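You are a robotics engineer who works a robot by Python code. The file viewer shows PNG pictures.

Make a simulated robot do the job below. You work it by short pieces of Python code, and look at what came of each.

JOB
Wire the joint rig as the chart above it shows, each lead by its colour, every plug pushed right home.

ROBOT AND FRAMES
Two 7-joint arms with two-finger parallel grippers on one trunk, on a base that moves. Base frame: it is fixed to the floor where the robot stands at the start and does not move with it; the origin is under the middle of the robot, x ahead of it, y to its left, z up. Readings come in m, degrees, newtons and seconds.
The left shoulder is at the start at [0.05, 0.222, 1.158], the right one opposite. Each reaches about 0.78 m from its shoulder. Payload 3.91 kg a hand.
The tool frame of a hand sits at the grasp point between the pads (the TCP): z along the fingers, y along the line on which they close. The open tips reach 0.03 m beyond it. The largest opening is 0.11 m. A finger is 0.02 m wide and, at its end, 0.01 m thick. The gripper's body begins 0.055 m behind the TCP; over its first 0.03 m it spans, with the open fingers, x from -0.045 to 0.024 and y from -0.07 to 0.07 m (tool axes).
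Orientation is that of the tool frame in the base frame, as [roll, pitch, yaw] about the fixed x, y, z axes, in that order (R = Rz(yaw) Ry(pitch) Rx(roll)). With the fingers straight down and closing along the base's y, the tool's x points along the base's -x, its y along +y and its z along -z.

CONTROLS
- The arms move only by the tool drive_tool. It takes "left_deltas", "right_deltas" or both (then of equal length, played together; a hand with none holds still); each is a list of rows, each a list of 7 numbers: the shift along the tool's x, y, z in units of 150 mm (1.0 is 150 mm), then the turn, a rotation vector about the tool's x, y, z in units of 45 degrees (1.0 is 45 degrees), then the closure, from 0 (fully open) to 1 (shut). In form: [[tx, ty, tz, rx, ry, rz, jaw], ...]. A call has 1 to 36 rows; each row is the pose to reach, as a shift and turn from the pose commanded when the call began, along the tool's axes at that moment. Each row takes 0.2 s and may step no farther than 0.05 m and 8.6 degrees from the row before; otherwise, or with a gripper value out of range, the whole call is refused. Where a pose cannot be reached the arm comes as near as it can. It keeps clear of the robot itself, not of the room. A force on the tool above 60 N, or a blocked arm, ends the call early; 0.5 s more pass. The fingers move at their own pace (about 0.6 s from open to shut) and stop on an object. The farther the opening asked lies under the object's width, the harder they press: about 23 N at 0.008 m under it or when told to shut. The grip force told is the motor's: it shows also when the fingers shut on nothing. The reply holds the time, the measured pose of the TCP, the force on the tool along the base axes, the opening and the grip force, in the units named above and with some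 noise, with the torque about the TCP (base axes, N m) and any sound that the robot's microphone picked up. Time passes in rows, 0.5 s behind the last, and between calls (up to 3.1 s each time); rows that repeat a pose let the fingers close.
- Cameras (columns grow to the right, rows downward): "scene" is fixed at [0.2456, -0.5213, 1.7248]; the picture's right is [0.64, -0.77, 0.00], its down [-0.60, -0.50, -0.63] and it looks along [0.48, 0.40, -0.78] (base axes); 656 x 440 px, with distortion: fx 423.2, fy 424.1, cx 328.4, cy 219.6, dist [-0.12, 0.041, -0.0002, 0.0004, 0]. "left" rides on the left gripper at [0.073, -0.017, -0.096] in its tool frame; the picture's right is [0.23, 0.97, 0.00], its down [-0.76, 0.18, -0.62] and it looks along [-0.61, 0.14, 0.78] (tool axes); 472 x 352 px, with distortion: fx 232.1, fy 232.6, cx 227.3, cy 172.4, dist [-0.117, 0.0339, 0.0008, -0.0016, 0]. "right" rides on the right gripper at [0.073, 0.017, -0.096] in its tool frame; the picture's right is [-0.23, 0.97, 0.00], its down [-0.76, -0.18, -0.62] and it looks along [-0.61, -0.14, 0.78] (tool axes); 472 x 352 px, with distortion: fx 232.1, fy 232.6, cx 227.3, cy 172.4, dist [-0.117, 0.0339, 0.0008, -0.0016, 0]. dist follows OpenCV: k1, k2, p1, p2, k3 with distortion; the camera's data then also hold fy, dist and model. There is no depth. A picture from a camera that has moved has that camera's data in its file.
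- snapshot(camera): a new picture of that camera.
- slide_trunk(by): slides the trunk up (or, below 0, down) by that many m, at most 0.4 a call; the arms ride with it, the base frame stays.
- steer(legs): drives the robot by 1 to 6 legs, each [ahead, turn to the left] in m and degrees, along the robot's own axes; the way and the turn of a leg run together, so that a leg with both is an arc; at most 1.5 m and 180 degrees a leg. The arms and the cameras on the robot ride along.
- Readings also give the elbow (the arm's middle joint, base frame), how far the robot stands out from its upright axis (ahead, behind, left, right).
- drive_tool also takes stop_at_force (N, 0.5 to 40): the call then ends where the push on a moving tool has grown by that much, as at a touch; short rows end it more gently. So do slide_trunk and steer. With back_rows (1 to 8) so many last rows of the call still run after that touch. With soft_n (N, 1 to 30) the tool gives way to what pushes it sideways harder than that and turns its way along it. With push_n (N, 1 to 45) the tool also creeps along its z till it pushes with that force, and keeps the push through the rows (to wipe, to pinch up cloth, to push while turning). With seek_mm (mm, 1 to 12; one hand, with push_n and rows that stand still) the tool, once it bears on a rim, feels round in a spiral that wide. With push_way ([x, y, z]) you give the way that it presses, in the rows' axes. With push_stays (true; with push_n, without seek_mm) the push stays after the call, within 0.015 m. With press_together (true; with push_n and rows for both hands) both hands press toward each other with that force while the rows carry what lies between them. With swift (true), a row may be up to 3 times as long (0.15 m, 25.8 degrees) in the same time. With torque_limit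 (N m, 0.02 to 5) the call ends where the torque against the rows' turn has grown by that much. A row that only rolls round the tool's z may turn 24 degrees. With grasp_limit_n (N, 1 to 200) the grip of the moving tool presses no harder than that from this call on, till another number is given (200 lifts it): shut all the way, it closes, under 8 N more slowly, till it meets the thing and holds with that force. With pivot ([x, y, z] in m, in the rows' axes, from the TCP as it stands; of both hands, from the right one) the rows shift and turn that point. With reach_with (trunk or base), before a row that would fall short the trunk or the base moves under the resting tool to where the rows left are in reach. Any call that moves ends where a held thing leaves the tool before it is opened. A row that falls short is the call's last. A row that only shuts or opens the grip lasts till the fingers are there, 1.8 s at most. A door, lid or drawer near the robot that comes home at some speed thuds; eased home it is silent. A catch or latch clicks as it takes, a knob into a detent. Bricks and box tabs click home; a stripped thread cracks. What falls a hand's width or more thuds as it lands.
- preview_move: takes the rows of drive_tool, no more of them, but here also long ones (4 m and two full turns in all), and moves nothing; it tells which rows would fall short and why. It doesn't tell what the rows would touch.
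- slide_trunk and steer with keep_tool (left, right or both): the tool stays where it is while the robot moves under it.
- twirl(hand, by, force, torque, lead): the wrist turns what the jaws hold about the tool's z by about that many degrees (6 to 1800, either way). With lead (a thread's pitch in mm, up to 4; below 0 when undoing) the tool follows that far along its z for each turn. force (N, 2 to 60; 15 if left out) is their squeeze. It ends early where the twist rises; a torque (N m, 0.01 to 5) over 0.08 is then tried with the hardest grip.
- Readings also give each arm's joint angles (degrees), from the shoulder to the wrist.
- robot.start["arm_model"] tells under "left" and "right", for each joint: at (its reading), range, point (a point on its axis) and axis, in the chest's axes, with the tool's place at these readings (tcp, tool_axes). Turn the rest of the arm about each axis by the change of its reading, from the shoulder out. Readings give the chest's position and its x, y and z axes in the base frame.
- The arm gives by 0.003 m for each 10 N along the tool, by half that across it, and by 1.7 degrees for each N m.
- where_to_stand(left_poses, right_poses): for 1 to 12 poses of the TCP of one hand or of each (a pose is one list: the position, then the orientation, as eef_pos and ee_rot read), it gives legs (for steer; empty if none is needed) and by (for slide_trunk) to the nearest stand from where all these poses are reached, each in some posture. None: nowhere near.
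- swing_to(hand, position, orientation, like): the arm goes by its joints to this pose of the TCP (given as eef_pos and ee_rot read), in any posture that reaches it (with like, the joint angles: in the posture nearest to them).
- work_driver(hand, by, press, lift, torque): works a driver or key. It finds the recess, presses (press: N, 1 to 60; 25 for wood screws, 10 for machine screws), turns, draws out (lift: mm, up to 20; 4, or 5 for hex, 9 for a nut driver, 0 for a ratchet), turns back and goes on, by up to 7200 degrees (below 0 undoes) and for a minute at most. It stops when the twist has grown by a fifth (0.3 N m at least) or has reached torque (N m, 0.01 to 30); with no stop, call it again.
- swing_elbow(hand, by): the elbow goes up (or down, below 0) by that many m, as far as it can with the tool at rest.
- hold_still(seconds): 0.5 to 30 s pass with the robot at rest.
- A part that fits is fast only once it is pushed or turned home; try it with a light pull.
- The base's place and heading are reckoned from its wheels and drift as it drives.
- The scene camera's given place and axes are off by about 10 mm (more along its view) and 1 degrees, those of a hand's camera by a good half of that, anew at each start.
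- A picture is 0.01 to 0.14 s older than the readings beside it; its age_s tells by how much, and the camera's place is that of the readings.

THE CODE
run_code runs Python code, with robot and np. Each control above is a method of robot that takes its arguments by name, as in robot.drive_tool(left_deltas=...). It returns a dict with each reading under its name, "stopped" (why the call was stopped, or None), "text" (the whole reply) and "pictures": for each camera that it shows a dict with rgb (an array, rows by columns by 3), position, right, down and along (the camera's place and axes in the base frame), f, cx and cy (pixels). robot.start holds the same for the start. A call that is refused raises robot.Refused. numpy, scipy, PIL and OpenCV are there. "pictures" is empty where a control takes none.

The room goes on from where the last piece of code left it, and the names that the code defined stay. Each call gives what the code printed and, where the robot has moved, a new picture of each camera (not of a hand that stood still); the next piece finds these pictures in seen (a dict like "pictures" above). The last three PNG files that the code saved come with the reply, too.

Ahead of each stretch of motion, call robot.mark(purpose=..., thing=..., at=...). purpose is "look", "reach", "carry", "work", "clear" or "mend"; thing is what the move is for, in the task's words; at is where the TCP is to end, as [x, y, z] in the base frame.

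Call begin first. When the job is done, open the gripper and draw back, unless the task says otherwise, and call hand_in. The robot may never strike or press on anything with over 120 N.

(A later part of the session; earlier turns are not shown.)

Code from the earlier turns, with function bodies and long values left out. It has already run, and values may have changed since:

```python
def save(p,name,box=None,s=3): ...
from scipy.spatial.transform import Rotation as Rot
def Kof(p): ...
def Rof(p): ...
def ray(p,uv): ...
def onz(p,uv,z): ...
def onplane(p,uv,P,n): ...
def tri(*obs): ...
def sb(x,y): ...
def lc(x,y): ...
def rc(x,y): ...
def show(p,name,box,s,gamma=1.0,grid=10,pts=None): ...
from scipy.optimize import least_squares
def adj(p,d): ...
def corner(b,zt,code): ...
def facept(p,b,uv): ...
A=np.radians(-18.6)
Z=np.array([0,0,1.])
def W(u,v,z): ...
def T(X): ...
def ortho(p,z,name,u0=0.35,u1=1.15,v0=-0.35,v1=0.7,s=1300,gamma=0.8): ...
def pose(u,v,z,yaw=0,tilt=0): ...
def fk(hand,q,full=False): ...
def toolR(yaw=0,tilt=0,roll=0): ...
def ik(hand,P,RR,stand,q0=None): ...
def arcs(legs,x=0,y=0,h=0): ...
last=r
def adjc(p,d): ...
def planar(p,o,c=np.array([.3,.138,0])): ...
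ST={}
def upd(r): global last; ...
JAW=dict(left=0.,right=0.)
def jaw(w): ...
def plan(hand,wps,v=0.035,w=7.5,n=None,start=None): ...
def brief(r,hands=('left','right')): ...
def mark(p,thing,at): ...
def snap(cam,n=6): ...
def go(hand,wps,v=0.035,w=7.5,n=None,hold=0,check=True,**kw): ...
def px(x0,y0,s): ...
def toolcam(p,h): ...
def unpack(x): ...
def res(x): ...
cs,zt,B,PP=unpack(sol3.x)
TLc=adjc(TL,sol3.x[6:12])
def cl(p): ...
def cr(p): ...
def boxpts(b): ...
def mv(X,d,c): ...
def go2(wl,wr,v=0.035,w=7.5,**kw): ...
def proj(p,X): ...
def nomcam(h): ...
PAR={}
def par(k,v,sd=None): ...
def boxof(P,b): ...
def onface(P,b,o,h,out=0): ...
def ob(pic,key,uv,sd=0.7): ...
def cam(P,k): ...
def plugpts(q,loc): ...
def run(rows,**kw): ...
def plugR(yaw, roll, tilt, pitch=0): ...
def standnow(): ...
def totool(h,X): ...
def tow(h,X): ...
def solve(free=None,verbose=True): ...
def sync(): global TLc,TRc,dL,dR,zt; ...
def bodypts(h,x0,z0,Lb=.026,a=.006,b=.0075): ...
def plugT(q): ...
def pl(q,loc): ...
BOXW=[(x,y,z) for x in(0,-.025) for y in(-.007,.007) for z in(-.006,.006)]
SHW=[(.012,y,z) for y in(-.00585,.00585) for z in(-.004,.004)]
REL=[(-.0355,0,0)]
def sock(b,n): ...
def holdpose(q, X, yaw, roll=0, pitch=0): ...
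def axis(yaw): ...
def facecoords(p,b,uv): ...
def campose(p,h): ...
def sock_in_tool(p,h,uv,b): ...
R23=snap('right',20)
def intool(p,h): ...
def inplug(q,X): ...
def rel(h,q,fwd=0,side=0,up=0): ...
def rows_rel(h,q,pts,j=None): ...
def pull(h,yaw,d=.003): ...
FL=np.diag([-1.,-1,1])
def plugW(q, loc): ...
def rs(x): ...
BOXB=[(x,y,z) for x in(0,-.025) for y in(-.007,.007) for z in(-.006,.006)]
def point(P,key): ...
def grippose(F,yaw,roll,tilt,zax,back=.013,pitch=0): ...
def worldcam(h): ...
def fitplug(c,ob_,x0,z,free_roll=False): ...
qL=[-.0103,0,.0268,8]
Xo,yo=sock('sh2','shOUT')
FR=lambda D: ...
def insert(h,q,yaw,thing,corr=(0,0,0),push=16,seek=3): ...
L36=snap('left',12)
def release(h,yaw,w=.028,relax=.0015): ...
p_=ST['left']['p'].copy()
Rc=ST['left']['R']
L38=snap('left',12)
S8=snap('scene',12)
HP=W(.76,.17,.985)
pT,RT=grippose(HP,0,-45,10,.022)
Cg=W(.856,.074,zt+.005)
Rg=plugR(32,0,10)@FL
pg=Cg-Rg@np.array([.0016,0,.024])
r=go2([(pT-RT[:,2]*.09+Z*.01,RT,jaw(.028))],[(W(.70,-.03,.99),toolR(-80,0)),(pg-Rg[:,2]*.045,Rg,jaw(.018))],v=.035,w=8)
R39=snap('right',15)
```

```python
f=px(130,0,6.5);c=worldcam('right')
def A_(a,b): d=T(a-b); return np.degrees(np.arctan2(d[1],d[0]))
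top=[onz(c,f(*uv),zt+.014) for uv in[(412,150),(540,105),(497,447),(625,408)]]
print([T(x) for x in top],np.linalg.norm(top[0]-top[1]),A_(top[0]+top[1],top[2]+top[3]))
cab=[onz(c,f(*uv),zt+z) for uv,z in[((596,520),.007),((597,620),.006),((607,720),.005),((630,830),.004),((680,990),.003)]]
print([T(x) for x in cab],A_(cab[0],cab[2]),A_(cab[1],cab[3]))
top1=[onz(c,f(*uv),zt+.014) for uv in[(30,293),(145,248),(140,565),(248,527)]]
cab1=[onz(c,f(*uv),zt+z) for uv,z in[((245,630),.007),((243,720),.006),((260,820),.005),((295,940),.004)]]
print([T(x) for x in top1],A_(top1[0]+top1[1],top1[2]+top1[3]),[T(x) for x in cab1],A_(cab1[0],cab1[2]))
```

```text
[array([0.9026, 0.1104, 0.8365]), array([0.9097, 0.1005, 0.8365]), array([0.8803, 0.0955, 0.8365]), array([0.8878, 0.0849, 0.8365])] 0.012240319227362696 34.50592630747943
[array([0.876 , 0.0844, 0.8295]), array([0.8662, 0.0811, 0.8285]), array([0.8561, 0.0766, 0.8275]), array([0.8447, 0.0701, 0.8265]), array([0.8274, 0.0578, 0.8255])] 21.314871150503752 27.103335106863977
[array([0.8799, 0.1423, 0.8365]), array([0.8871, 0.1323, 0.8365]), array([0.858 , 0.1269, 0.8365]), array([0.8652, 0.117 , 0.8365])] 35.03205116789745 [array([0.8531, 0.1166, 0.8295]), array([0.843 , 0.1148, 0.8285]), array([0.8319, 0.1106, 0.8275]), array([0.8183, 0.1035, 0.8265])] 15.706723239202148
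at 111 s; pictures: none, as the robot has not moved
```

```python
Rg=plugR(22,0,8)@FL
pg=W(.863,.0797,zt+.0055)-Rg@np.array([.0016,0,.0237]);print(T(pg))
r=go('right',[(pg-Rg[:,2]*.015,Rg),(pg,Rg)],v=.014,stop_at_force=4)
r=run({'right':[[0,0,0,0,0,0,1.0]]})
R40=snap('right',12)
show(R40,'a.png',(140,0,300,190),6.5,0.7)
```

```text
[0.8585 0.0779 0.8512]
t 113.6 stopped None
right uvz [0.8574 0.078  0.852 ] yaw -158.0 tilt -8.0 roll 0.2 F [ 0.5 -0.  -0.3] M [-0.   -0.02  0.01] open 0.0184 grip 0.0 q [84.7, 11.3, -111.0, 41.1, -77.5, 63.7, 5.9]
  | right joints allow a turn about the tool's z of: [170.0, -170.0]
t 114.2 stopped None
right uvz [0.8574 0.0781 0.8518] yaw -158.0 tilt -8.0 roll 0.2 F [-0.3 -0.4  0. ] M [-0.02 -0.01  0.02] open 0.0038 grip 22.6 q [84.7, 11.2, -111.0, 41.1, -77.5, 63.7, 5.9]
  | right joints allow a turn about the tool's z of: [170.0, -170.0]
at 114 s; pictures: scene, right, a.png
```

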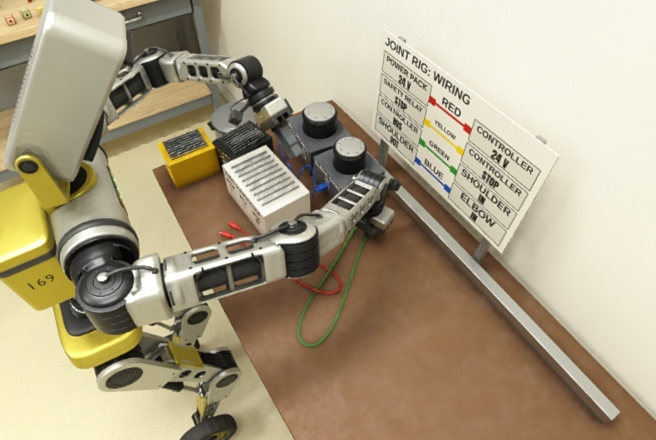

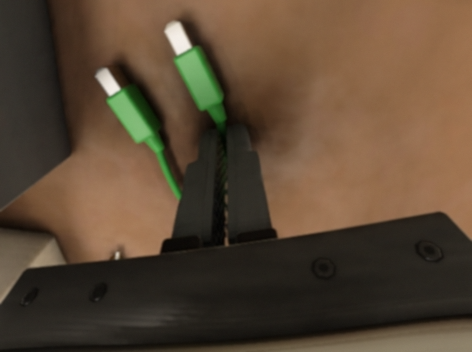

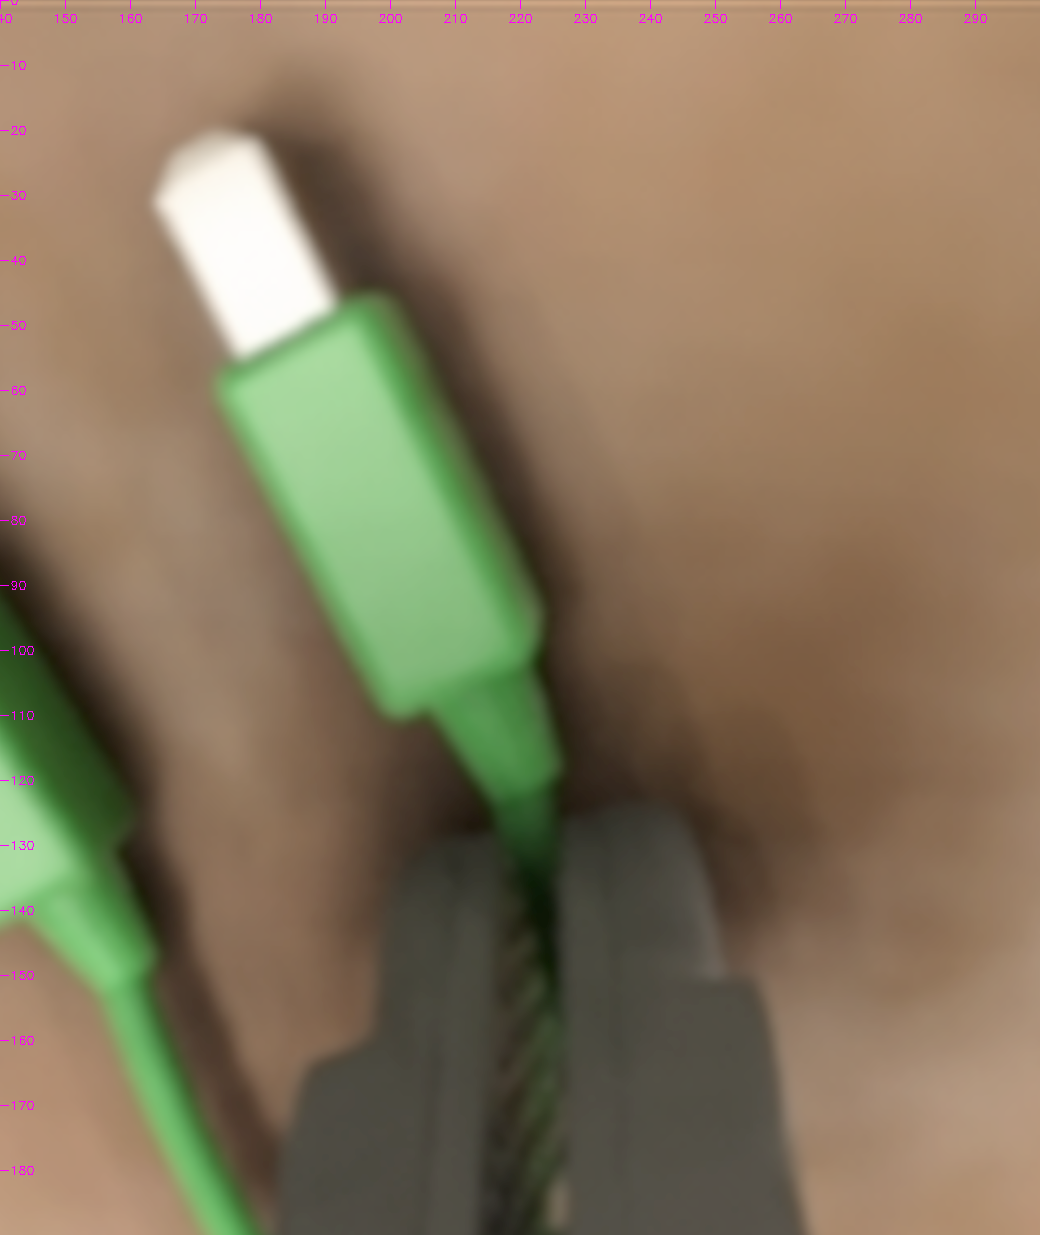

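```python
def plugM(yaw,roll,pitch=0): return (Rot.from_euler('z',np.degrees(A)+yaw,degrees=True)*Rot.from_euler('y',-pitch,degrees=True)*Rot.from_euler('x',roll,degrees=True)).as_matrix()
def attach(h,F,M): return ST[h]['R'].T@(F-ST[h]['p']),ST[h]['R'].T@M
def handfor(att,F,M): Rm=M@att[1].T; return F-Rm@att[0],Rm
att=attach('right',W(.9062,.1055,zt+.007),plugM(34.5,-90))
pG,RG=handfor(att,HP,plugM(0,-45))
mark('carry','green lead plug',pG)
go('right',[handfor(att,W(.89,.10,.885),plugM(33,-88)),handfor(att,W(.83,.12,.96),plugM(18,-68)),(pG,RG)],v=.03,w=7)
R41=snap('right',12);L41=snap('left',10)
SHV=[(.013,y,z) for y in(-.0058,.0058) for z in(-.004,.004)]
def plugX(F,M,loc): return np.array(loc)@M.T+F
X=plugX(HP,plugM(0,-45),BOXB+SHV+REL)
show(R41,'a.png',(140,0,280,150),7,0.7,pts=proj(worldcam('right'),X));show(L41,'b.png',(160,10,300,160),7,0.7,pts=proj(worldcam('left'),X))
```

```text
t 117.1 stopped None
right uvz [0.7039 0.1576 1.0026] yaw 165.8 tilt 2.7 roll -43.7 F [ 0.3 -0.5  0.1] M [ 0.01 -0.04  0.  ] open 0.0038 grip 22.7 q [97.2, 45.4, -102.3, 103.8, -64.0, 42.5, 60.5]
  | right joints allow a turn about the tool's z of: [160.0, -240.0]
at 117 s; pictures: scene, right, a.png, b.png
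```

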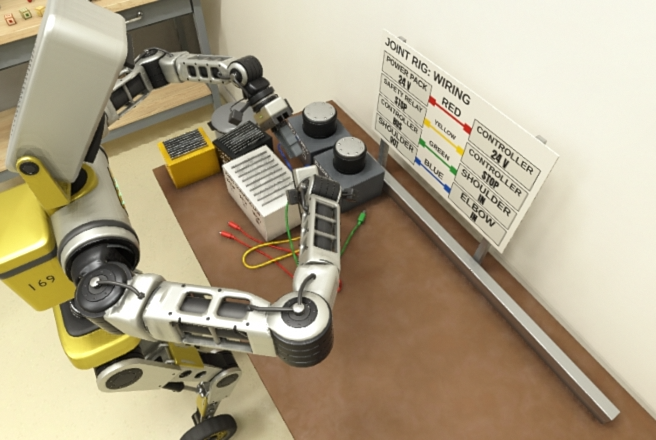

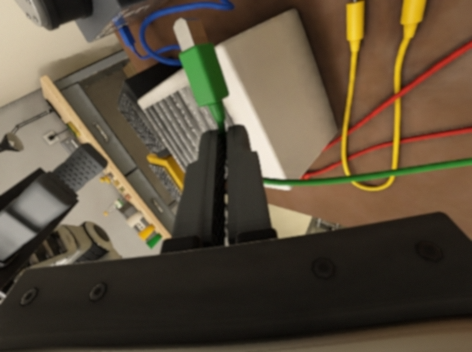

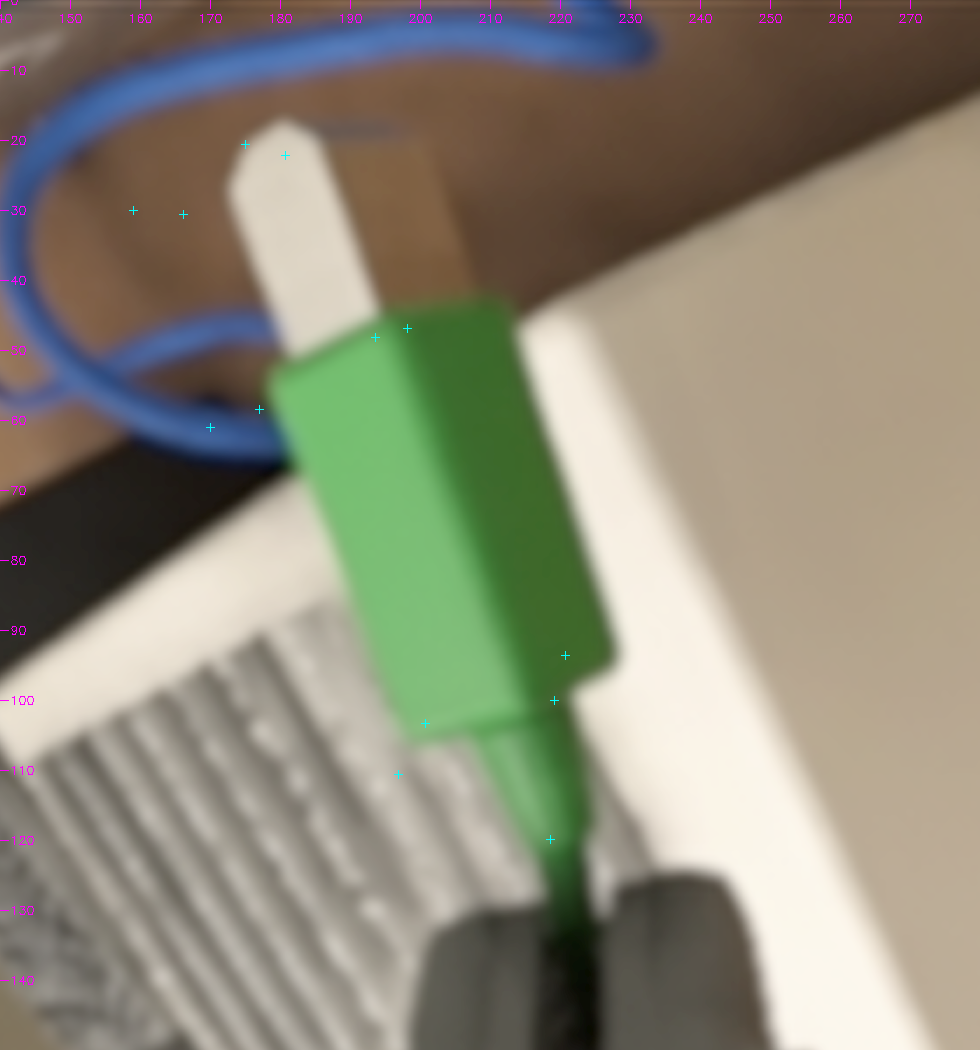

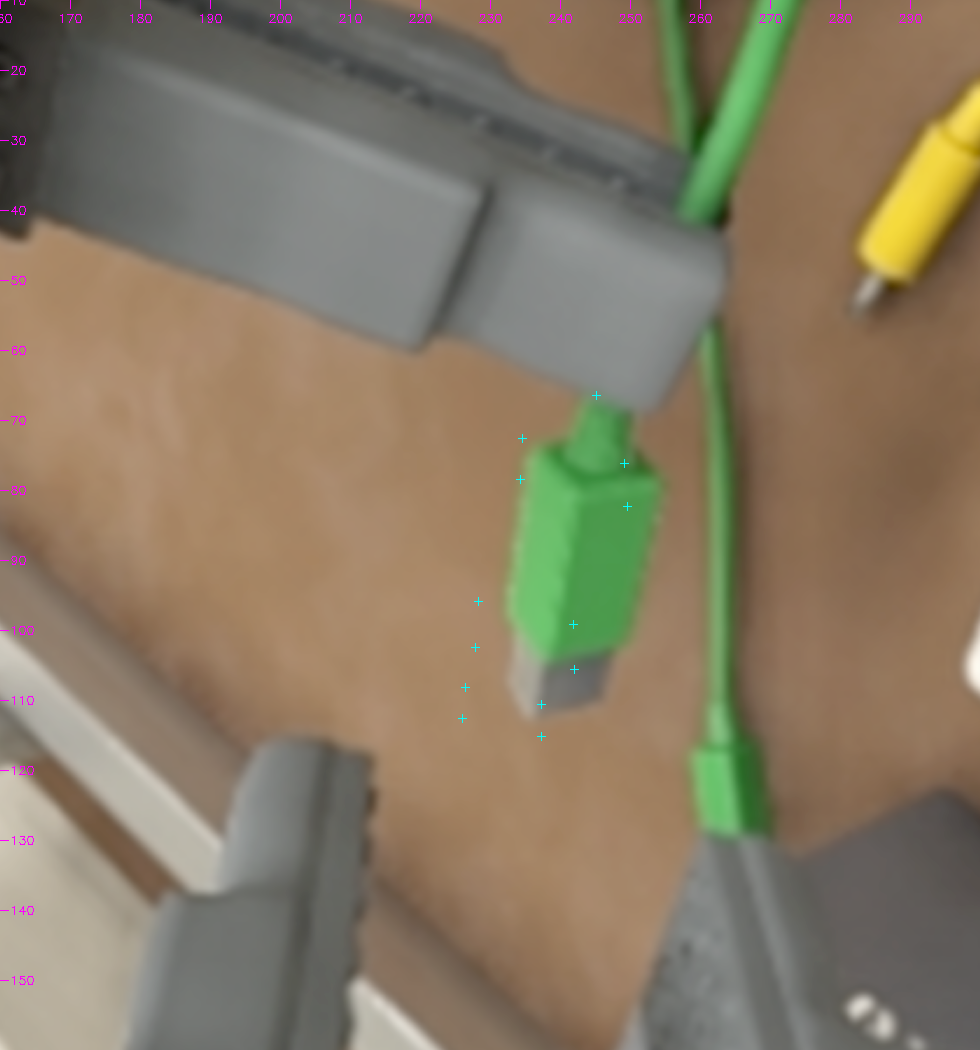

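```python
a_,b_=.0066,.0056
def fit6(views,x0):
    def rs(x):
        r=[]
        for i,(c,ob_) in enumerate(views):
            off=W(*x[6:9]) if i else 0
            r.append((proj(c,plugW(x[:6],[o[0] for o in ob_])+off)-[o[1] for o in ob_]).ravel()/.6)
        return np.concatenate(r+[x[6:9]/.0015])
    s=least_squares(rs,np.r_[x0,0,0,0],x_scale=[.001]*3+[1]*3+[.001]*3); print('fit',s.x,'res',(s.fun*.6).round(1)); return s.x
f=px(140,0,7);g=px(160,10,7)
oR=[((0,-a_,b_),f(265,375)),((0,-a_,-b_),f(398,315)),((0,a_,-b_),f(500,295)),((-.025,-a_,b_),f(412,745)),((-.025,-a_,-b_),f(530,712)),((-.025,a_,-b_),f(622,668)),((.013,-.0058,.004),f(226,190)),((.013,-.0058,-.004),f(320,140))]
oL=[((-.025,-a_,-b_),g(530,447)),((-.025,-a_,b_),g(580,488)),((-.025,a_,b_),g(663,476)),((0,-a_,-b_),g(505,610)),((0,-a_,b_),g(550,660)),((0,a_,b_),g(632,640)),((.013,-.0058,.004),g(530,718)),((.013,.0058,.004),g(603,700)),((.013,-.0058,-.004),g(508,680))]
x=fit6([(worldcam('left'),oL),(worldcam('right'),oR)],[.76,.17,.985,0,-70,0])
for ro in(x[4],-60):
    print(ik('left',*grippose(W(*x[:3]),x[3],ro,10,.022),standnow(),ST['left']['q']))
```

```text
fit [  0.7583   0.1717   0.9781   0.674  -71.8802  -9.3041   0.0009  -0.0016  -0.    ] res [ 0.7 -0.  -1.1  0.9 -0.   0.7  0.9 -0.8 -0.7 -1.  -0.5 -0.5  0.4 -0.1  0.1  0.3  0.3  0.4  1.4  2.  -0.4  1.8  1.2  2.3 -0.6 -0.5 -0.1 -1.   0.3
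 -1.4 -0.2 -1.3 -1.4 -1.8  0.4 -0.6 -0. ]
(array([  57.,   32.,  -65.,   92.,  -72.,   35., -142.]), 0.0, array([0.52, 0.59, 1.02]))
(array([  68.,   33.,  -74.,   94.,  -81.,   39., -127.]), 0.0, array([0.54, 0.59, 1.07]))
at 117 s; pictures: none, as the robot has not moved
```

```python
def grip6(F,M,tilt,zax=.022,back=.013):
    Rm=M@(Rot.from_euler('y',-tilt,degrees=True)*Rot.from_euler('xyz',[180,0,180],degrees=True)).as_matrix()
    return F-M[:,0]*back-Rm@np.array([PAR['fing'][2],0,zax]),Rm
att=attach('right',W(*x[:3]),plugM(x[3],x[4],x[5]))
F2=W(.758,.165,1.01);M2=plugM(0,-70,-4)
pT,RT=grip6(F2,M2,10)
mark('reach','green lead plug',pT)
go2([(pT-RT[:,2]*.04,RT,jaw(.028))],[handfor(att,F2,M2)],v=.025,w=7)
R42=snap('right',12);L42=snap('left',10)
X=plugX(F2,M2,BOXB+SHV+REL)
show(R42,'a.png',(140,0,280,150),7,0.7,pts=proj(worldcam('right'),X));show(L42,'b.png',(170,30,300,170),7,0.7,pts=proj(worldcam('left'),X))
```

```text
t 118.8 stopped None
left uvz [0.7383 0.2225 1.0316] yaw 9.8 tilt -0.4 roll -69.7 F [0.9 0.7 0.3] M [ 0.01 -0.01  0.  ] open 0.028 grip 0.1 q [64.1, 38.5, -65.4, 96.5, -67.5, 40.1, -134.0]
right uvz [0.7035 0.1493 1.0301] yaw 165.0 tilt -1.5 roll -47.0 F [-0.3 -0.1  0.4] M [-0.    0.04  0.02] open 0.0038 grip 22.2 q [99.4, 49.1, -101.2, 108.0, -66.4, 40.0, 61.8]
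  | left joints allow a turn about the tool's z of: [40.0, -360.0]
  | right joints allow a turn about the tool's z of: [160.0, -240.0]
at 119 s; pictures: scene, right, left, a.png, b.png
```

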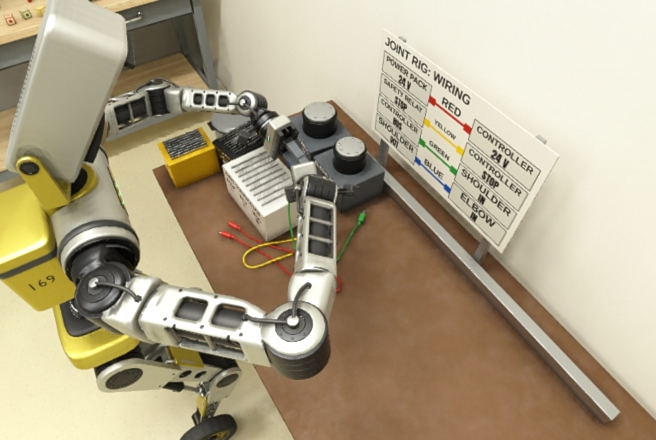

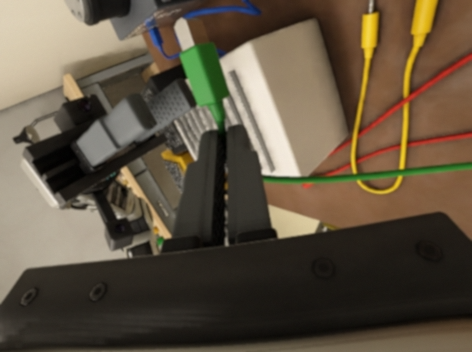

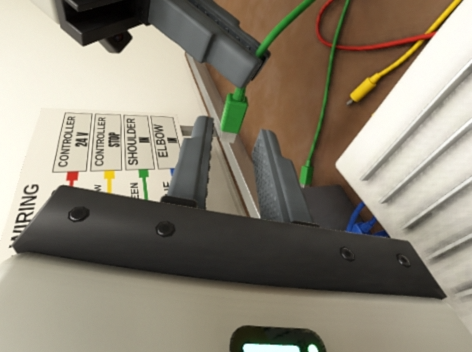

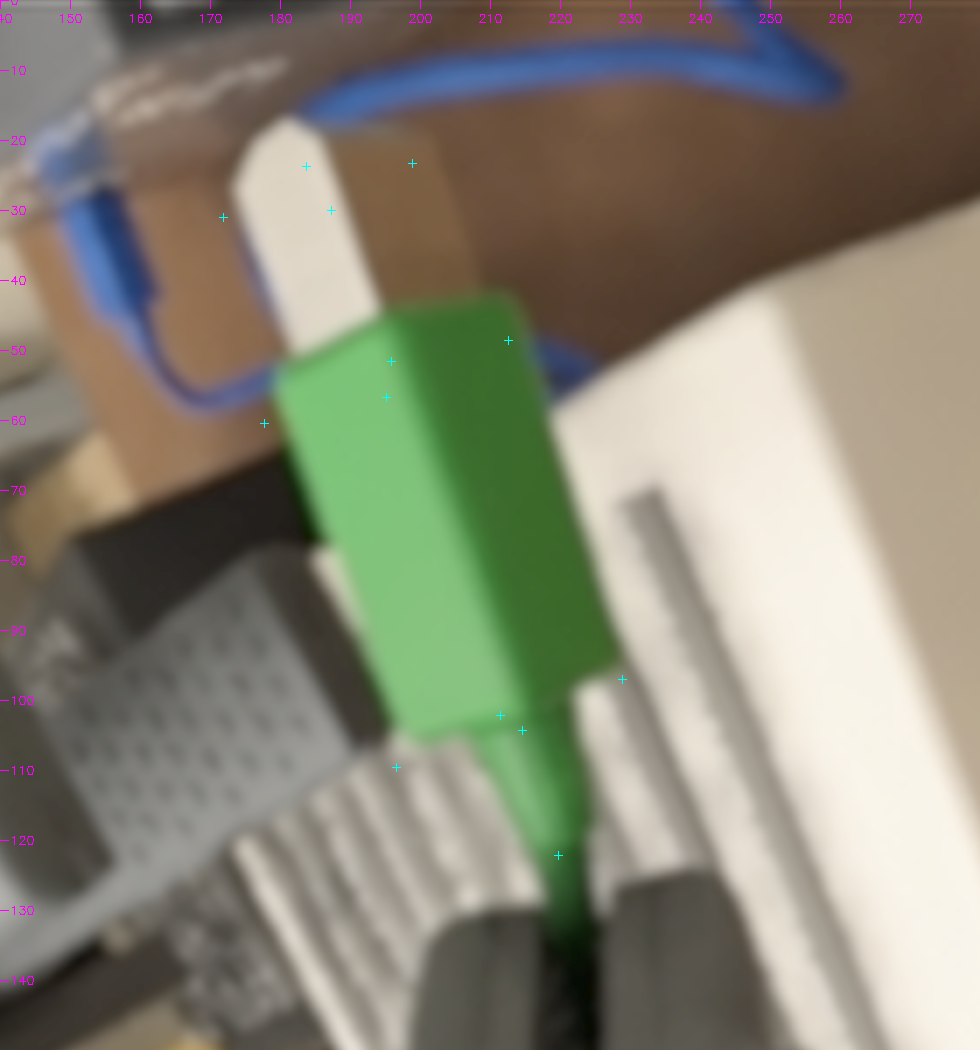

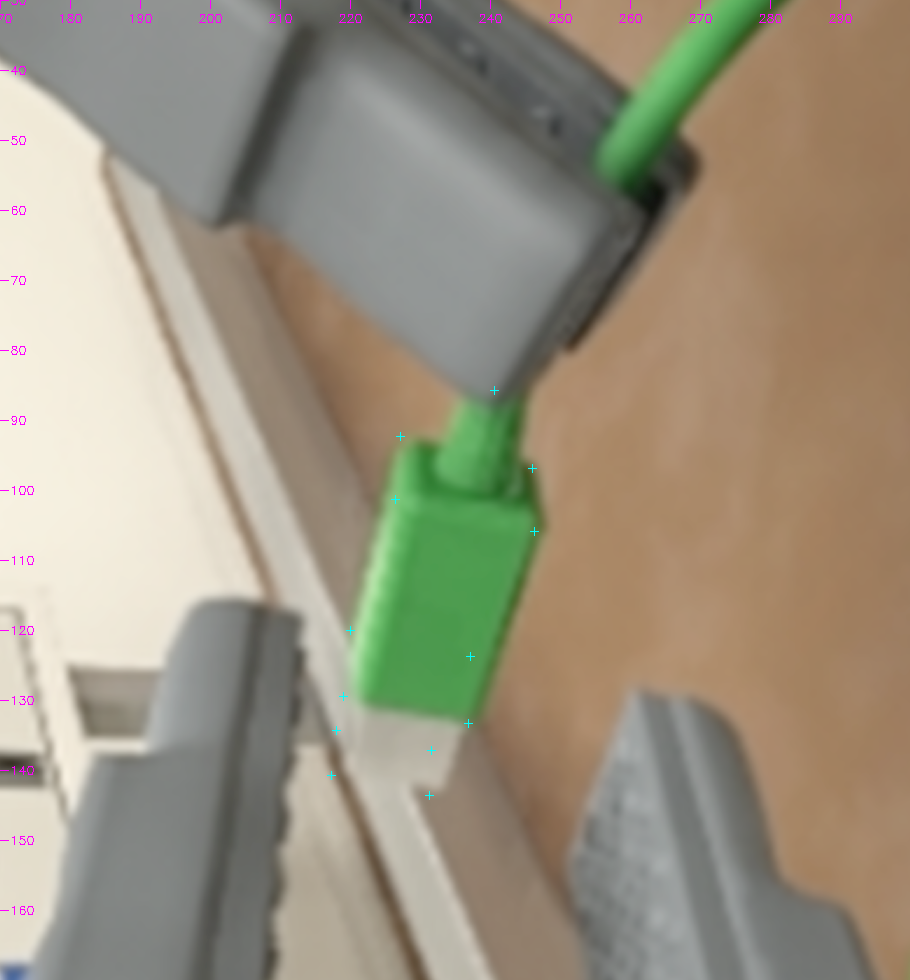

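```python
M2=plugM(0,-72,-4);pT,RT=grip6(F2+M2[:,1]*.0006,M2,10)
go('left',[(pT,RT,jaw(.026))],v=.016)
r=run({'left':[[0,0,0,0,0,0,1.0]]})
L43=snap('left',10)
qG=[PAR['fing'][2]-.013*np.cos(np.radians(10)),0,.022+.013*np.sin(np.radians(10)),10]
show(L43,'a.png',(190,80,290,200),9,0.7,pts=proj(TLc,pl(qG,BOXW+SHW+REL)))
if .013<r['left_opening']<.0148:
    mark('clear','green lead plug',ST['right']['p']-ST['right']['R'][:,2]*.05)
    run({'right':[[0,0,0,0,0,0,jaw(.02)]]})
    L44=snap('left',10);R44=snap('right',10)
    show(L44,'b.png',(190,80,290,200),9,0.7,pts=proj(TLc,pl(qG,BOXW+SHW+REL)))
    show(R44,'c.png',(140,0,280,150),6,0.7,pts=proj(worldcam('right'),tow('left',pl(qG,BOXW+SHW+REL))))
```

```text
t 120.2 stopped None
left uvz [0.7443 0.1871 1.0174] yaw 9.5 tilt -1.1 roll -71.7 F [ 0.3 -0.1  0.1] M [-0.01 -0.01  0.  ] open 0.0265 grip 0.1 q [62.3, 32.1, -66.2, 92.1, -68.8, 37.2, -135.5]
  | left joints allow a turn about the tool's z of: [40.0, -360.0]
t 120.7 stopped None
left uvz [0.7443 0.1871 1.0173] yaw 9.5 tilt -1.1 roll -71.7 F [-0.5  0.2  0.2] M [ 0.03 -0.02 -0.01] open 0.0141 grip 22.6 q [62.3, 32.1, -66.2, 92.1, -68.8, 37.2, -135.5]
  | left joints allow a turn about the tool's z of: [40.0, -360.0]
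t 121.3 stopped None
right uvz [0.7033 0.1493 1.0299] yaw 164.9 tilt -1.9 roll -46.8 F [-0.1  0.4  0.1] M [ 0.02 -0.03  0.02] open 0.0197 grip 0.1 q [99.6, 49.1, -101.4, 108.3, -67.0, 39.8, 62.1]
  | right joints allow a turn about the tool's z of: [160.0, -240.0]
at 122 s; pictures: scene, right, left, a.png, b.png, c.png
```

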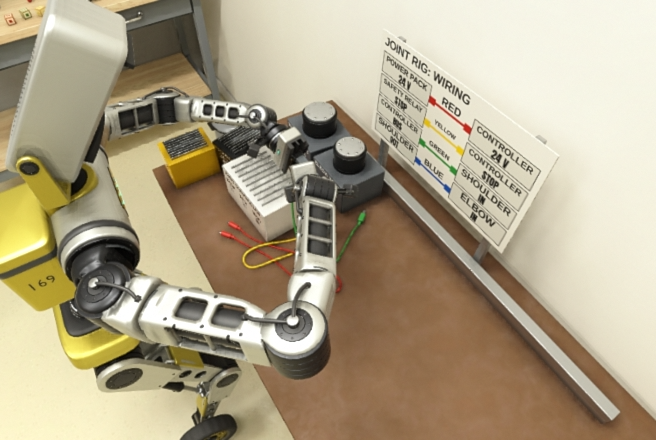

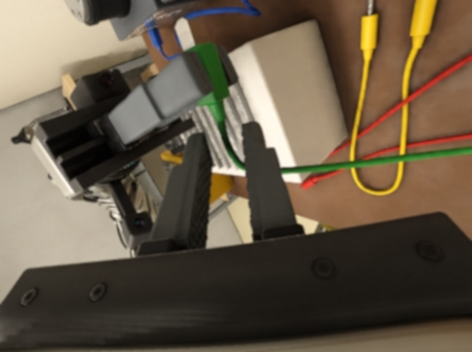

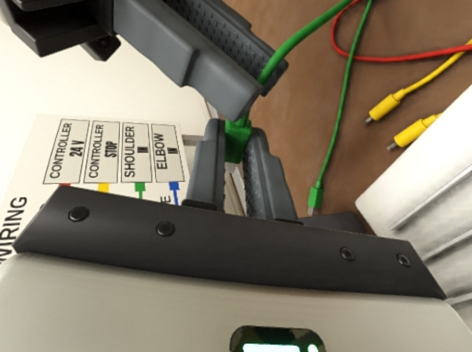

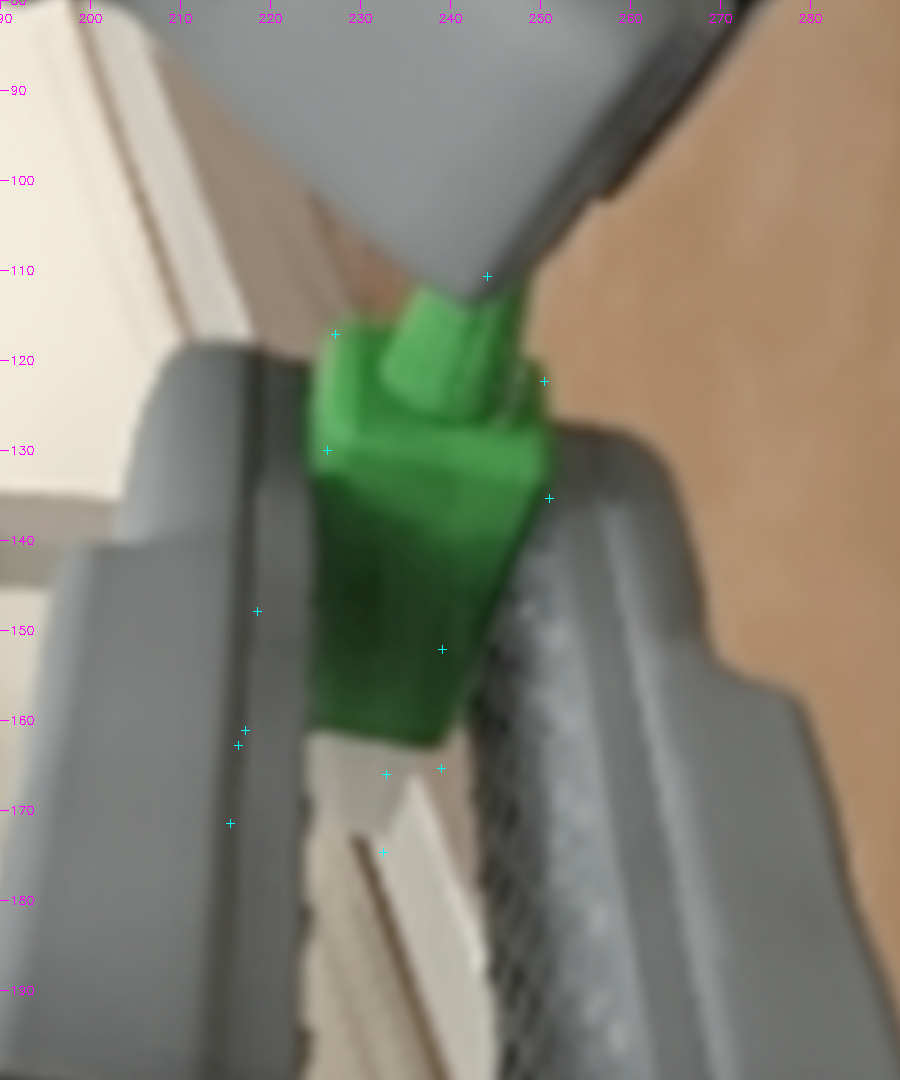

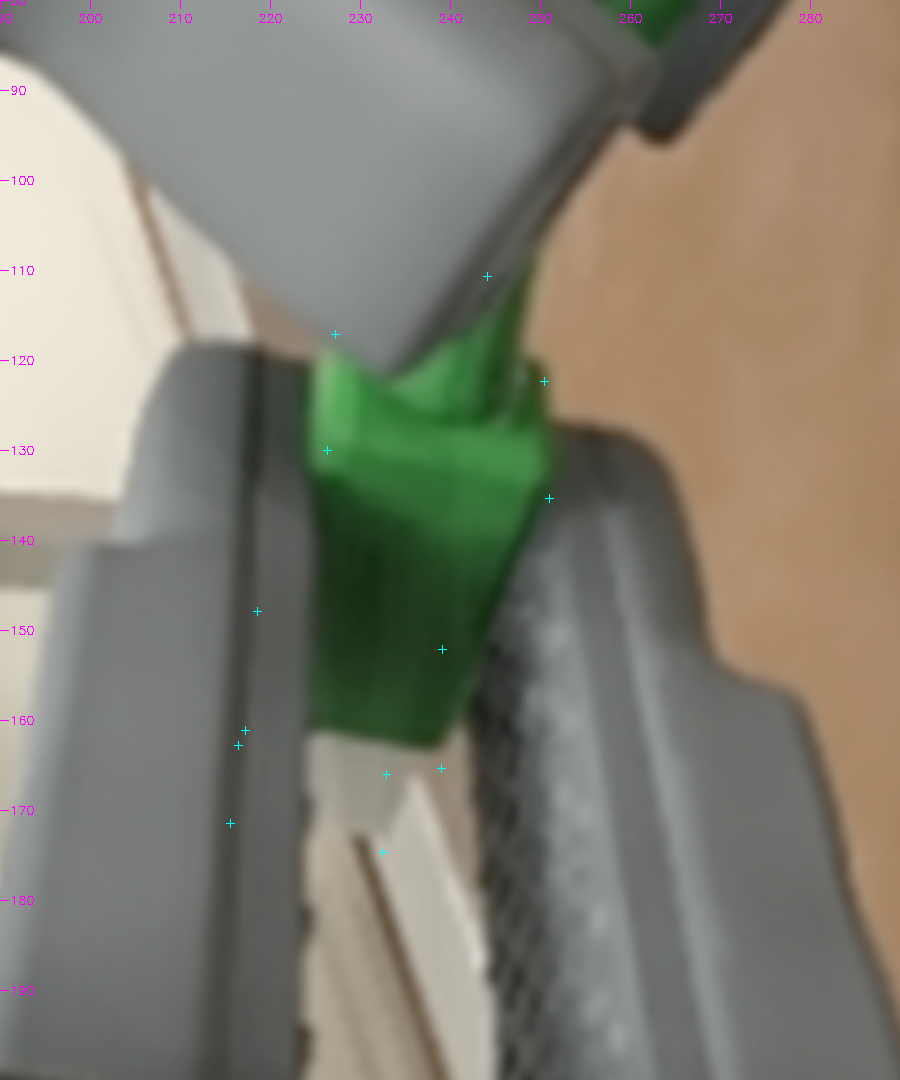

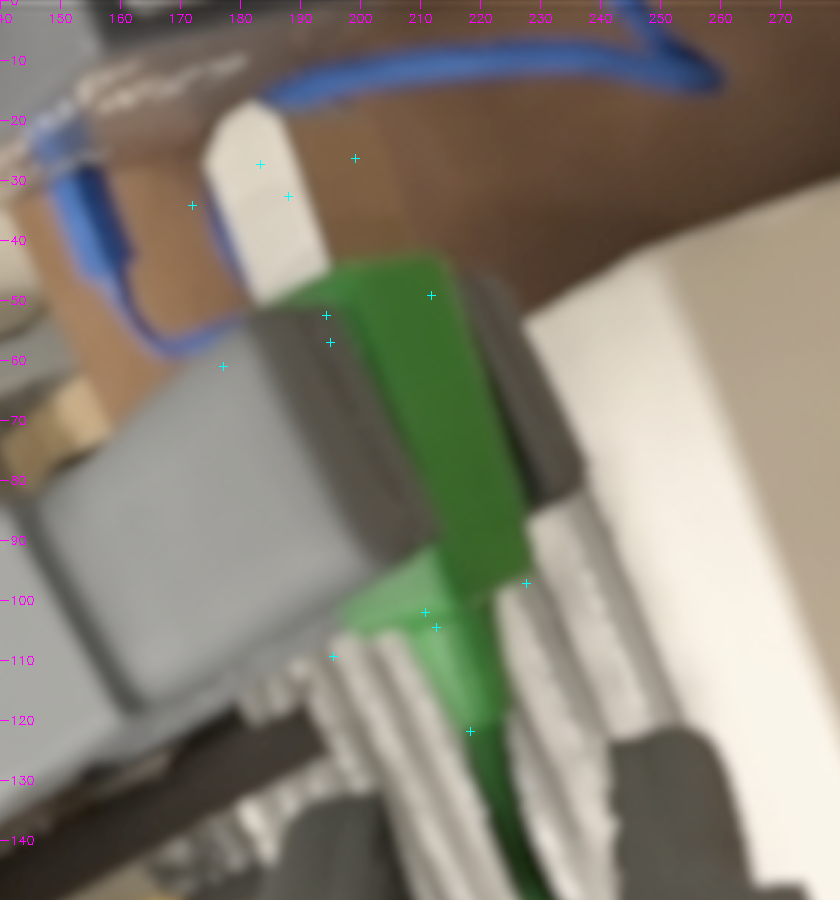

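```python
print(BOXW,SHW,REL)
print({h:(T(ST[h]['p']),ST[h]['q']) for h in ST}, JAW)
print(last.keys())
print(seen.keys())
```

```text
[(0, -0.007, -0.006), (0, -0.007, 0.006), (0, 0.007, -0.006), (0, 0.007, 0.006), (-0.025, -0.007, -0.006), (-0.025, -0.007, 0.006), (-0.025, 0.007, -0.006), (-0.025, 0.007, 0.006)] [(0.012, -0.00585, -0.004), (0.012, -0.00585, 0.004), (0.012, 0.00585, -0.004), (0.012, 0.00585, 0.004)] [(-0.0355, 0, 0)]
{'left': (array([0.7441, 0.1869, 1.0173]), [62.3, 32.1, -66.2, 92.1, -68.9, 37.2, -135.5]), 'right': (array([0.7032, 0.1495, 1.0299]), [99.6, 49.1, -101.4, 108.3, -67.0, 39.8, 62.1])} {'left': 1.0, 'right': 0.8181818181818181}
dict_keys(['stopped', 'text', 't', 'left_eef_pos', 'left_ee_rot', 'left_wrist_force', 'left_mean force', 'left_ft_torque', 'left_opening', 'left_grip_force', 'left_joint angles', 'left_elbow', 'right_eef_pos', 'right_ee_rot', 'right_wrist_force', 'right_mean force', 'right_ft_torque', 'right_opening', 'right_grip_force', 'right_joint angles', 'right_elbow', "right joints allow a turn about the tool's z of", 'trunk travel left (down, up)', 'robot x, y, heading', 'stands out', 'chest position', 'chest axes', 'pictures'])
dict_keys(['scene', 'right', 'left'])
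at 122 s; pictures: none, as the robot has not moved
```

```python
S=snap('scene'); PL_=snap('left'); PR_=snap('right')
show(S,'s.png',(150,60,600,400),2.6,0.8,20)
show(PL_,'l.png',(0,0,472,352),2.2,0.8,20)
show(PR_,'r.png',(0,0,472,352),2.2,0.8,20)
print(last['text'])
```

```text
t: 121.3
left_eef_pos: [0.7651, -0.0601, 1.0172]
left_ee_rot: [-108.3, -1.1, 170.9]
left_wrist_force: [0.5, -0.8, -0.9]
left_mean force: [-0.1, -0.01, 0.14]
left_ft_torque: [0.01, 0.0, -0.04]
left_opening: 0.014
left_grip_force: 23.1
left_joint angles: [62.3, 32.1, -66.2, 92.1, -68.9, 37.2, -135.5]
left_elbow: [0.6961, 0.3832, 1.0442]
right_eef_pos: [0.7142, -0.0828, 1.0299]
right_ee_rot: [-133.2, -1.9, -33.7]
right_wrist_force: [0.0, 0.4, 0.1]
right_mean force: [-0.31, -0.1, 0.05]
right_ft_torque: [0.01, -0.03, 0.02]
right_opening: 0.0197
right_grip_force: 0.1
right_joint angles: [99.6, 49.1, -101.4, 108.3, -67.0, 39.8, 62.1]
right_elbow: [0.3943, -0.355, 1.1883]
right joints allow a turn about the tool's z of: [160.0, -240.0]
trunk travel left (down, up): [-0.401, 0.081]
robot x, y, heading: [0.3021, 0.1379, -19.5]
stands out: [0.539, 0.293, 0.436, 0.5]
chest position: [0.3025, 0.1383, 1.1568]
chest axes: [[0.9413, -0.3376, 0.0], [0.3376, 0.9413, 0.0], [0.0, 0.0, 1.0]]
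at 122 s; pictures: s.png, l.png, r.png
```

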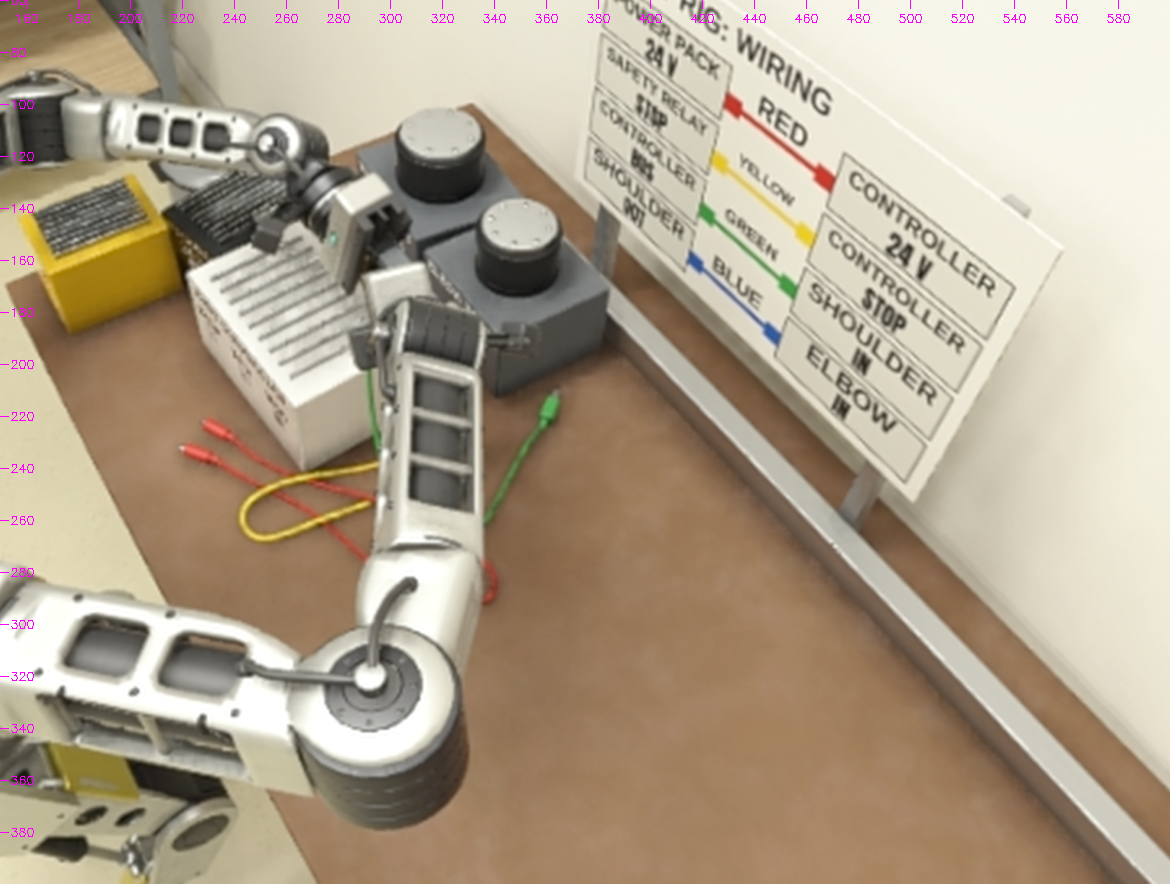

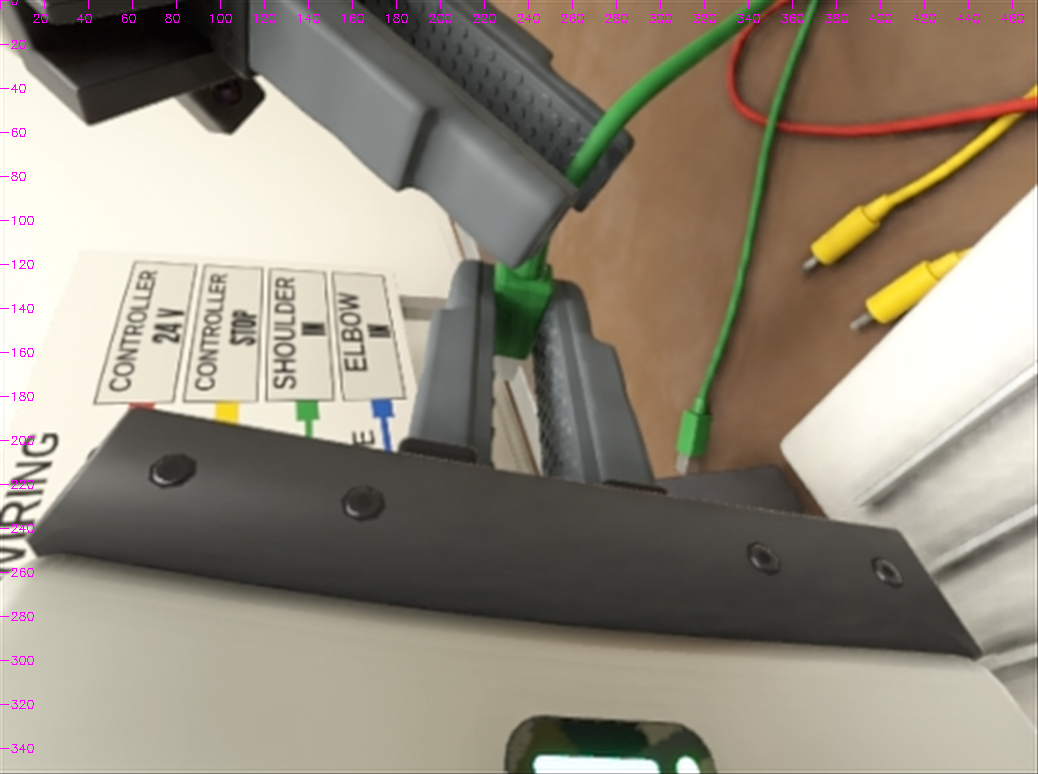

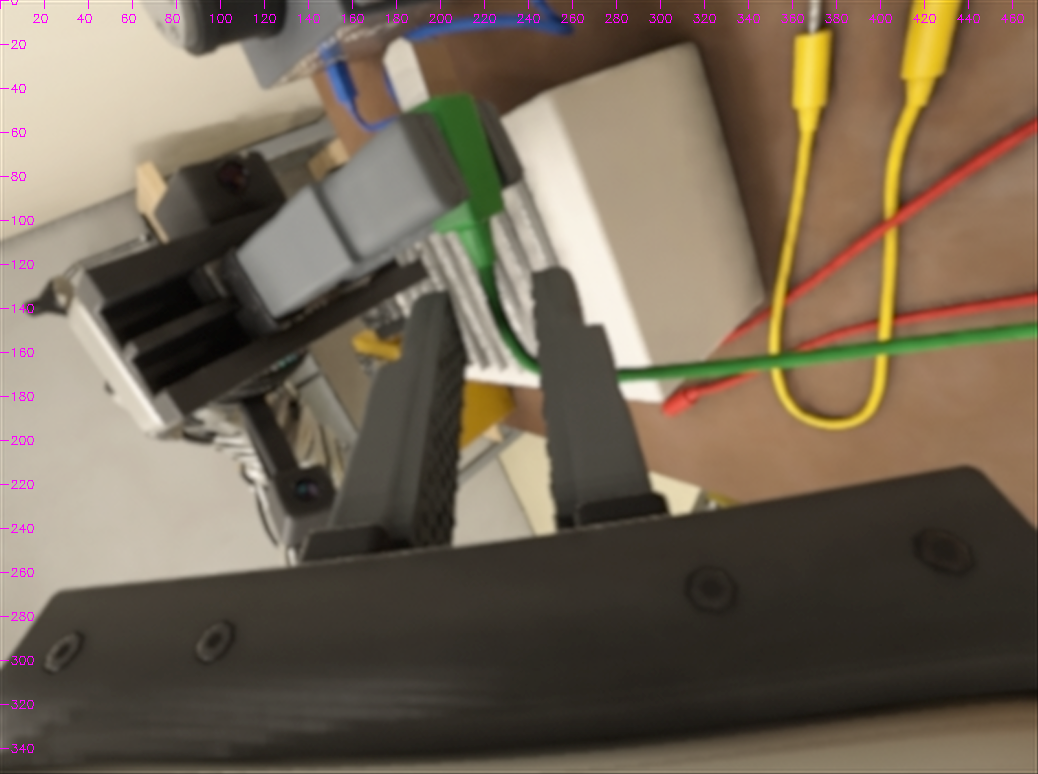

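```python
print(qG)
Xs,ys=sock('sh2','shIN'); print(T(Xs),ys)
# right: back along its -z, then to a hover over the loose green end
pR,RR_=ST['right']['p'],ST['right']['R']
Rh=plugR(10,0,0)@FL
wr=[(pR-RR_[:,2]*.05,RR_,jaw(.024)),(W(.77,.02,1.10),Rh,jaw(.03))]
Fa=W(.775,.27,1.02); Fb=Xs-axis(ys)*.026+Z*.105
pa,Ra=holdpose(qG,Fa,-3,-36,-2); pb,Rb=holdpose(qG,Fb,ys,0,0)
wl=[(pa,Ra,None),(pb,Rb,None)]
a=plan('left',wl,v=.028,w=7.5); b=plan('right',wr,v=.025,w=7.5)
a=[[0,0,0,0,0,0,JAW['left']]]*3+a
n=max(len(a),len(b)); a+=[a[-1]]*(n-len(a)); b+=[b[-1]]*(n-len(b))
print(len(a),T(pa),T(pb)); print(robot.preview_move(left_deltas=a,right_deltas=b)['text'])
```

```text
[np.float64(-0.011210234660295635), 0, np.float64(0.024257426309670094), 10]
[0.8428 0.3851 0.8679] -6.260348054026471
15 [0.7611 0.2836 1.0383] [0.8018 0.3896 0.9949]
every row is in reach
at 122 s; pictures: scene
```

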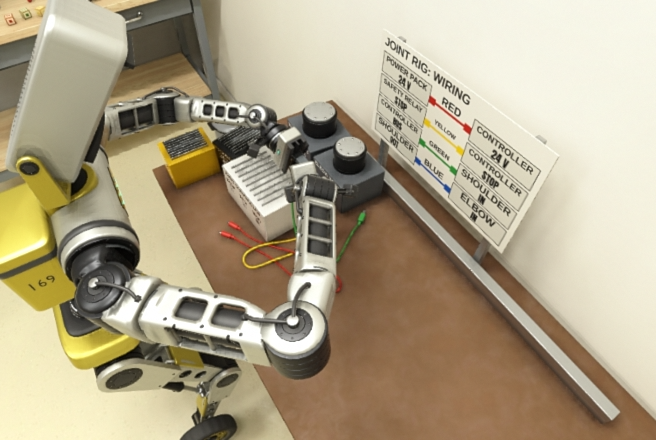

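```python
mark('carry','green plug to shoulder IN',pb)
r=run({'left':a,'right':b})
S=snap('scene'); PL_=snap('left'); PR_=snap('right')
show(S,'s.png',(150,60,450,340),3.5,0.8,20)
show(PL_,'l.png',(0,0,472,352),2.2,0.8,20)
show(PR_,'r.png',(0,0,472,352),2.2,0.8,20)
```

```text
t 125.0 stopped None
left uvz [0.8025 0.3883 0.9944] yaw -6.0 tilt 10.0 roll 0.0 F [ 0.9 -0.3 -0.1] M [0.   0.02 0.05] open 0.014 grip 23.2 q [92.1, 33.1, -89.3, 79.0, -95.2, 84.5, -138.8]
right uvz [0.7686 0.0202 1.1005] yaw -170.1 tilt 0.1 roll -0.1 F [-0.4 -0.3  0.1] M [ 0.01 -0.04 -0.02] open 0.0299 grip 0.1 q [114.0, 31.1, -105.5, 71.5, -69.8, 94.2, 27.3]
  | left joints allow a turn about the tool's z of: [30.0, -310.0]
  | right joints allow a turn about the tool's z of: [150.0, -200.0]
at 125 s; pictures: scene, right, left, s.png, l.png, r.png
```

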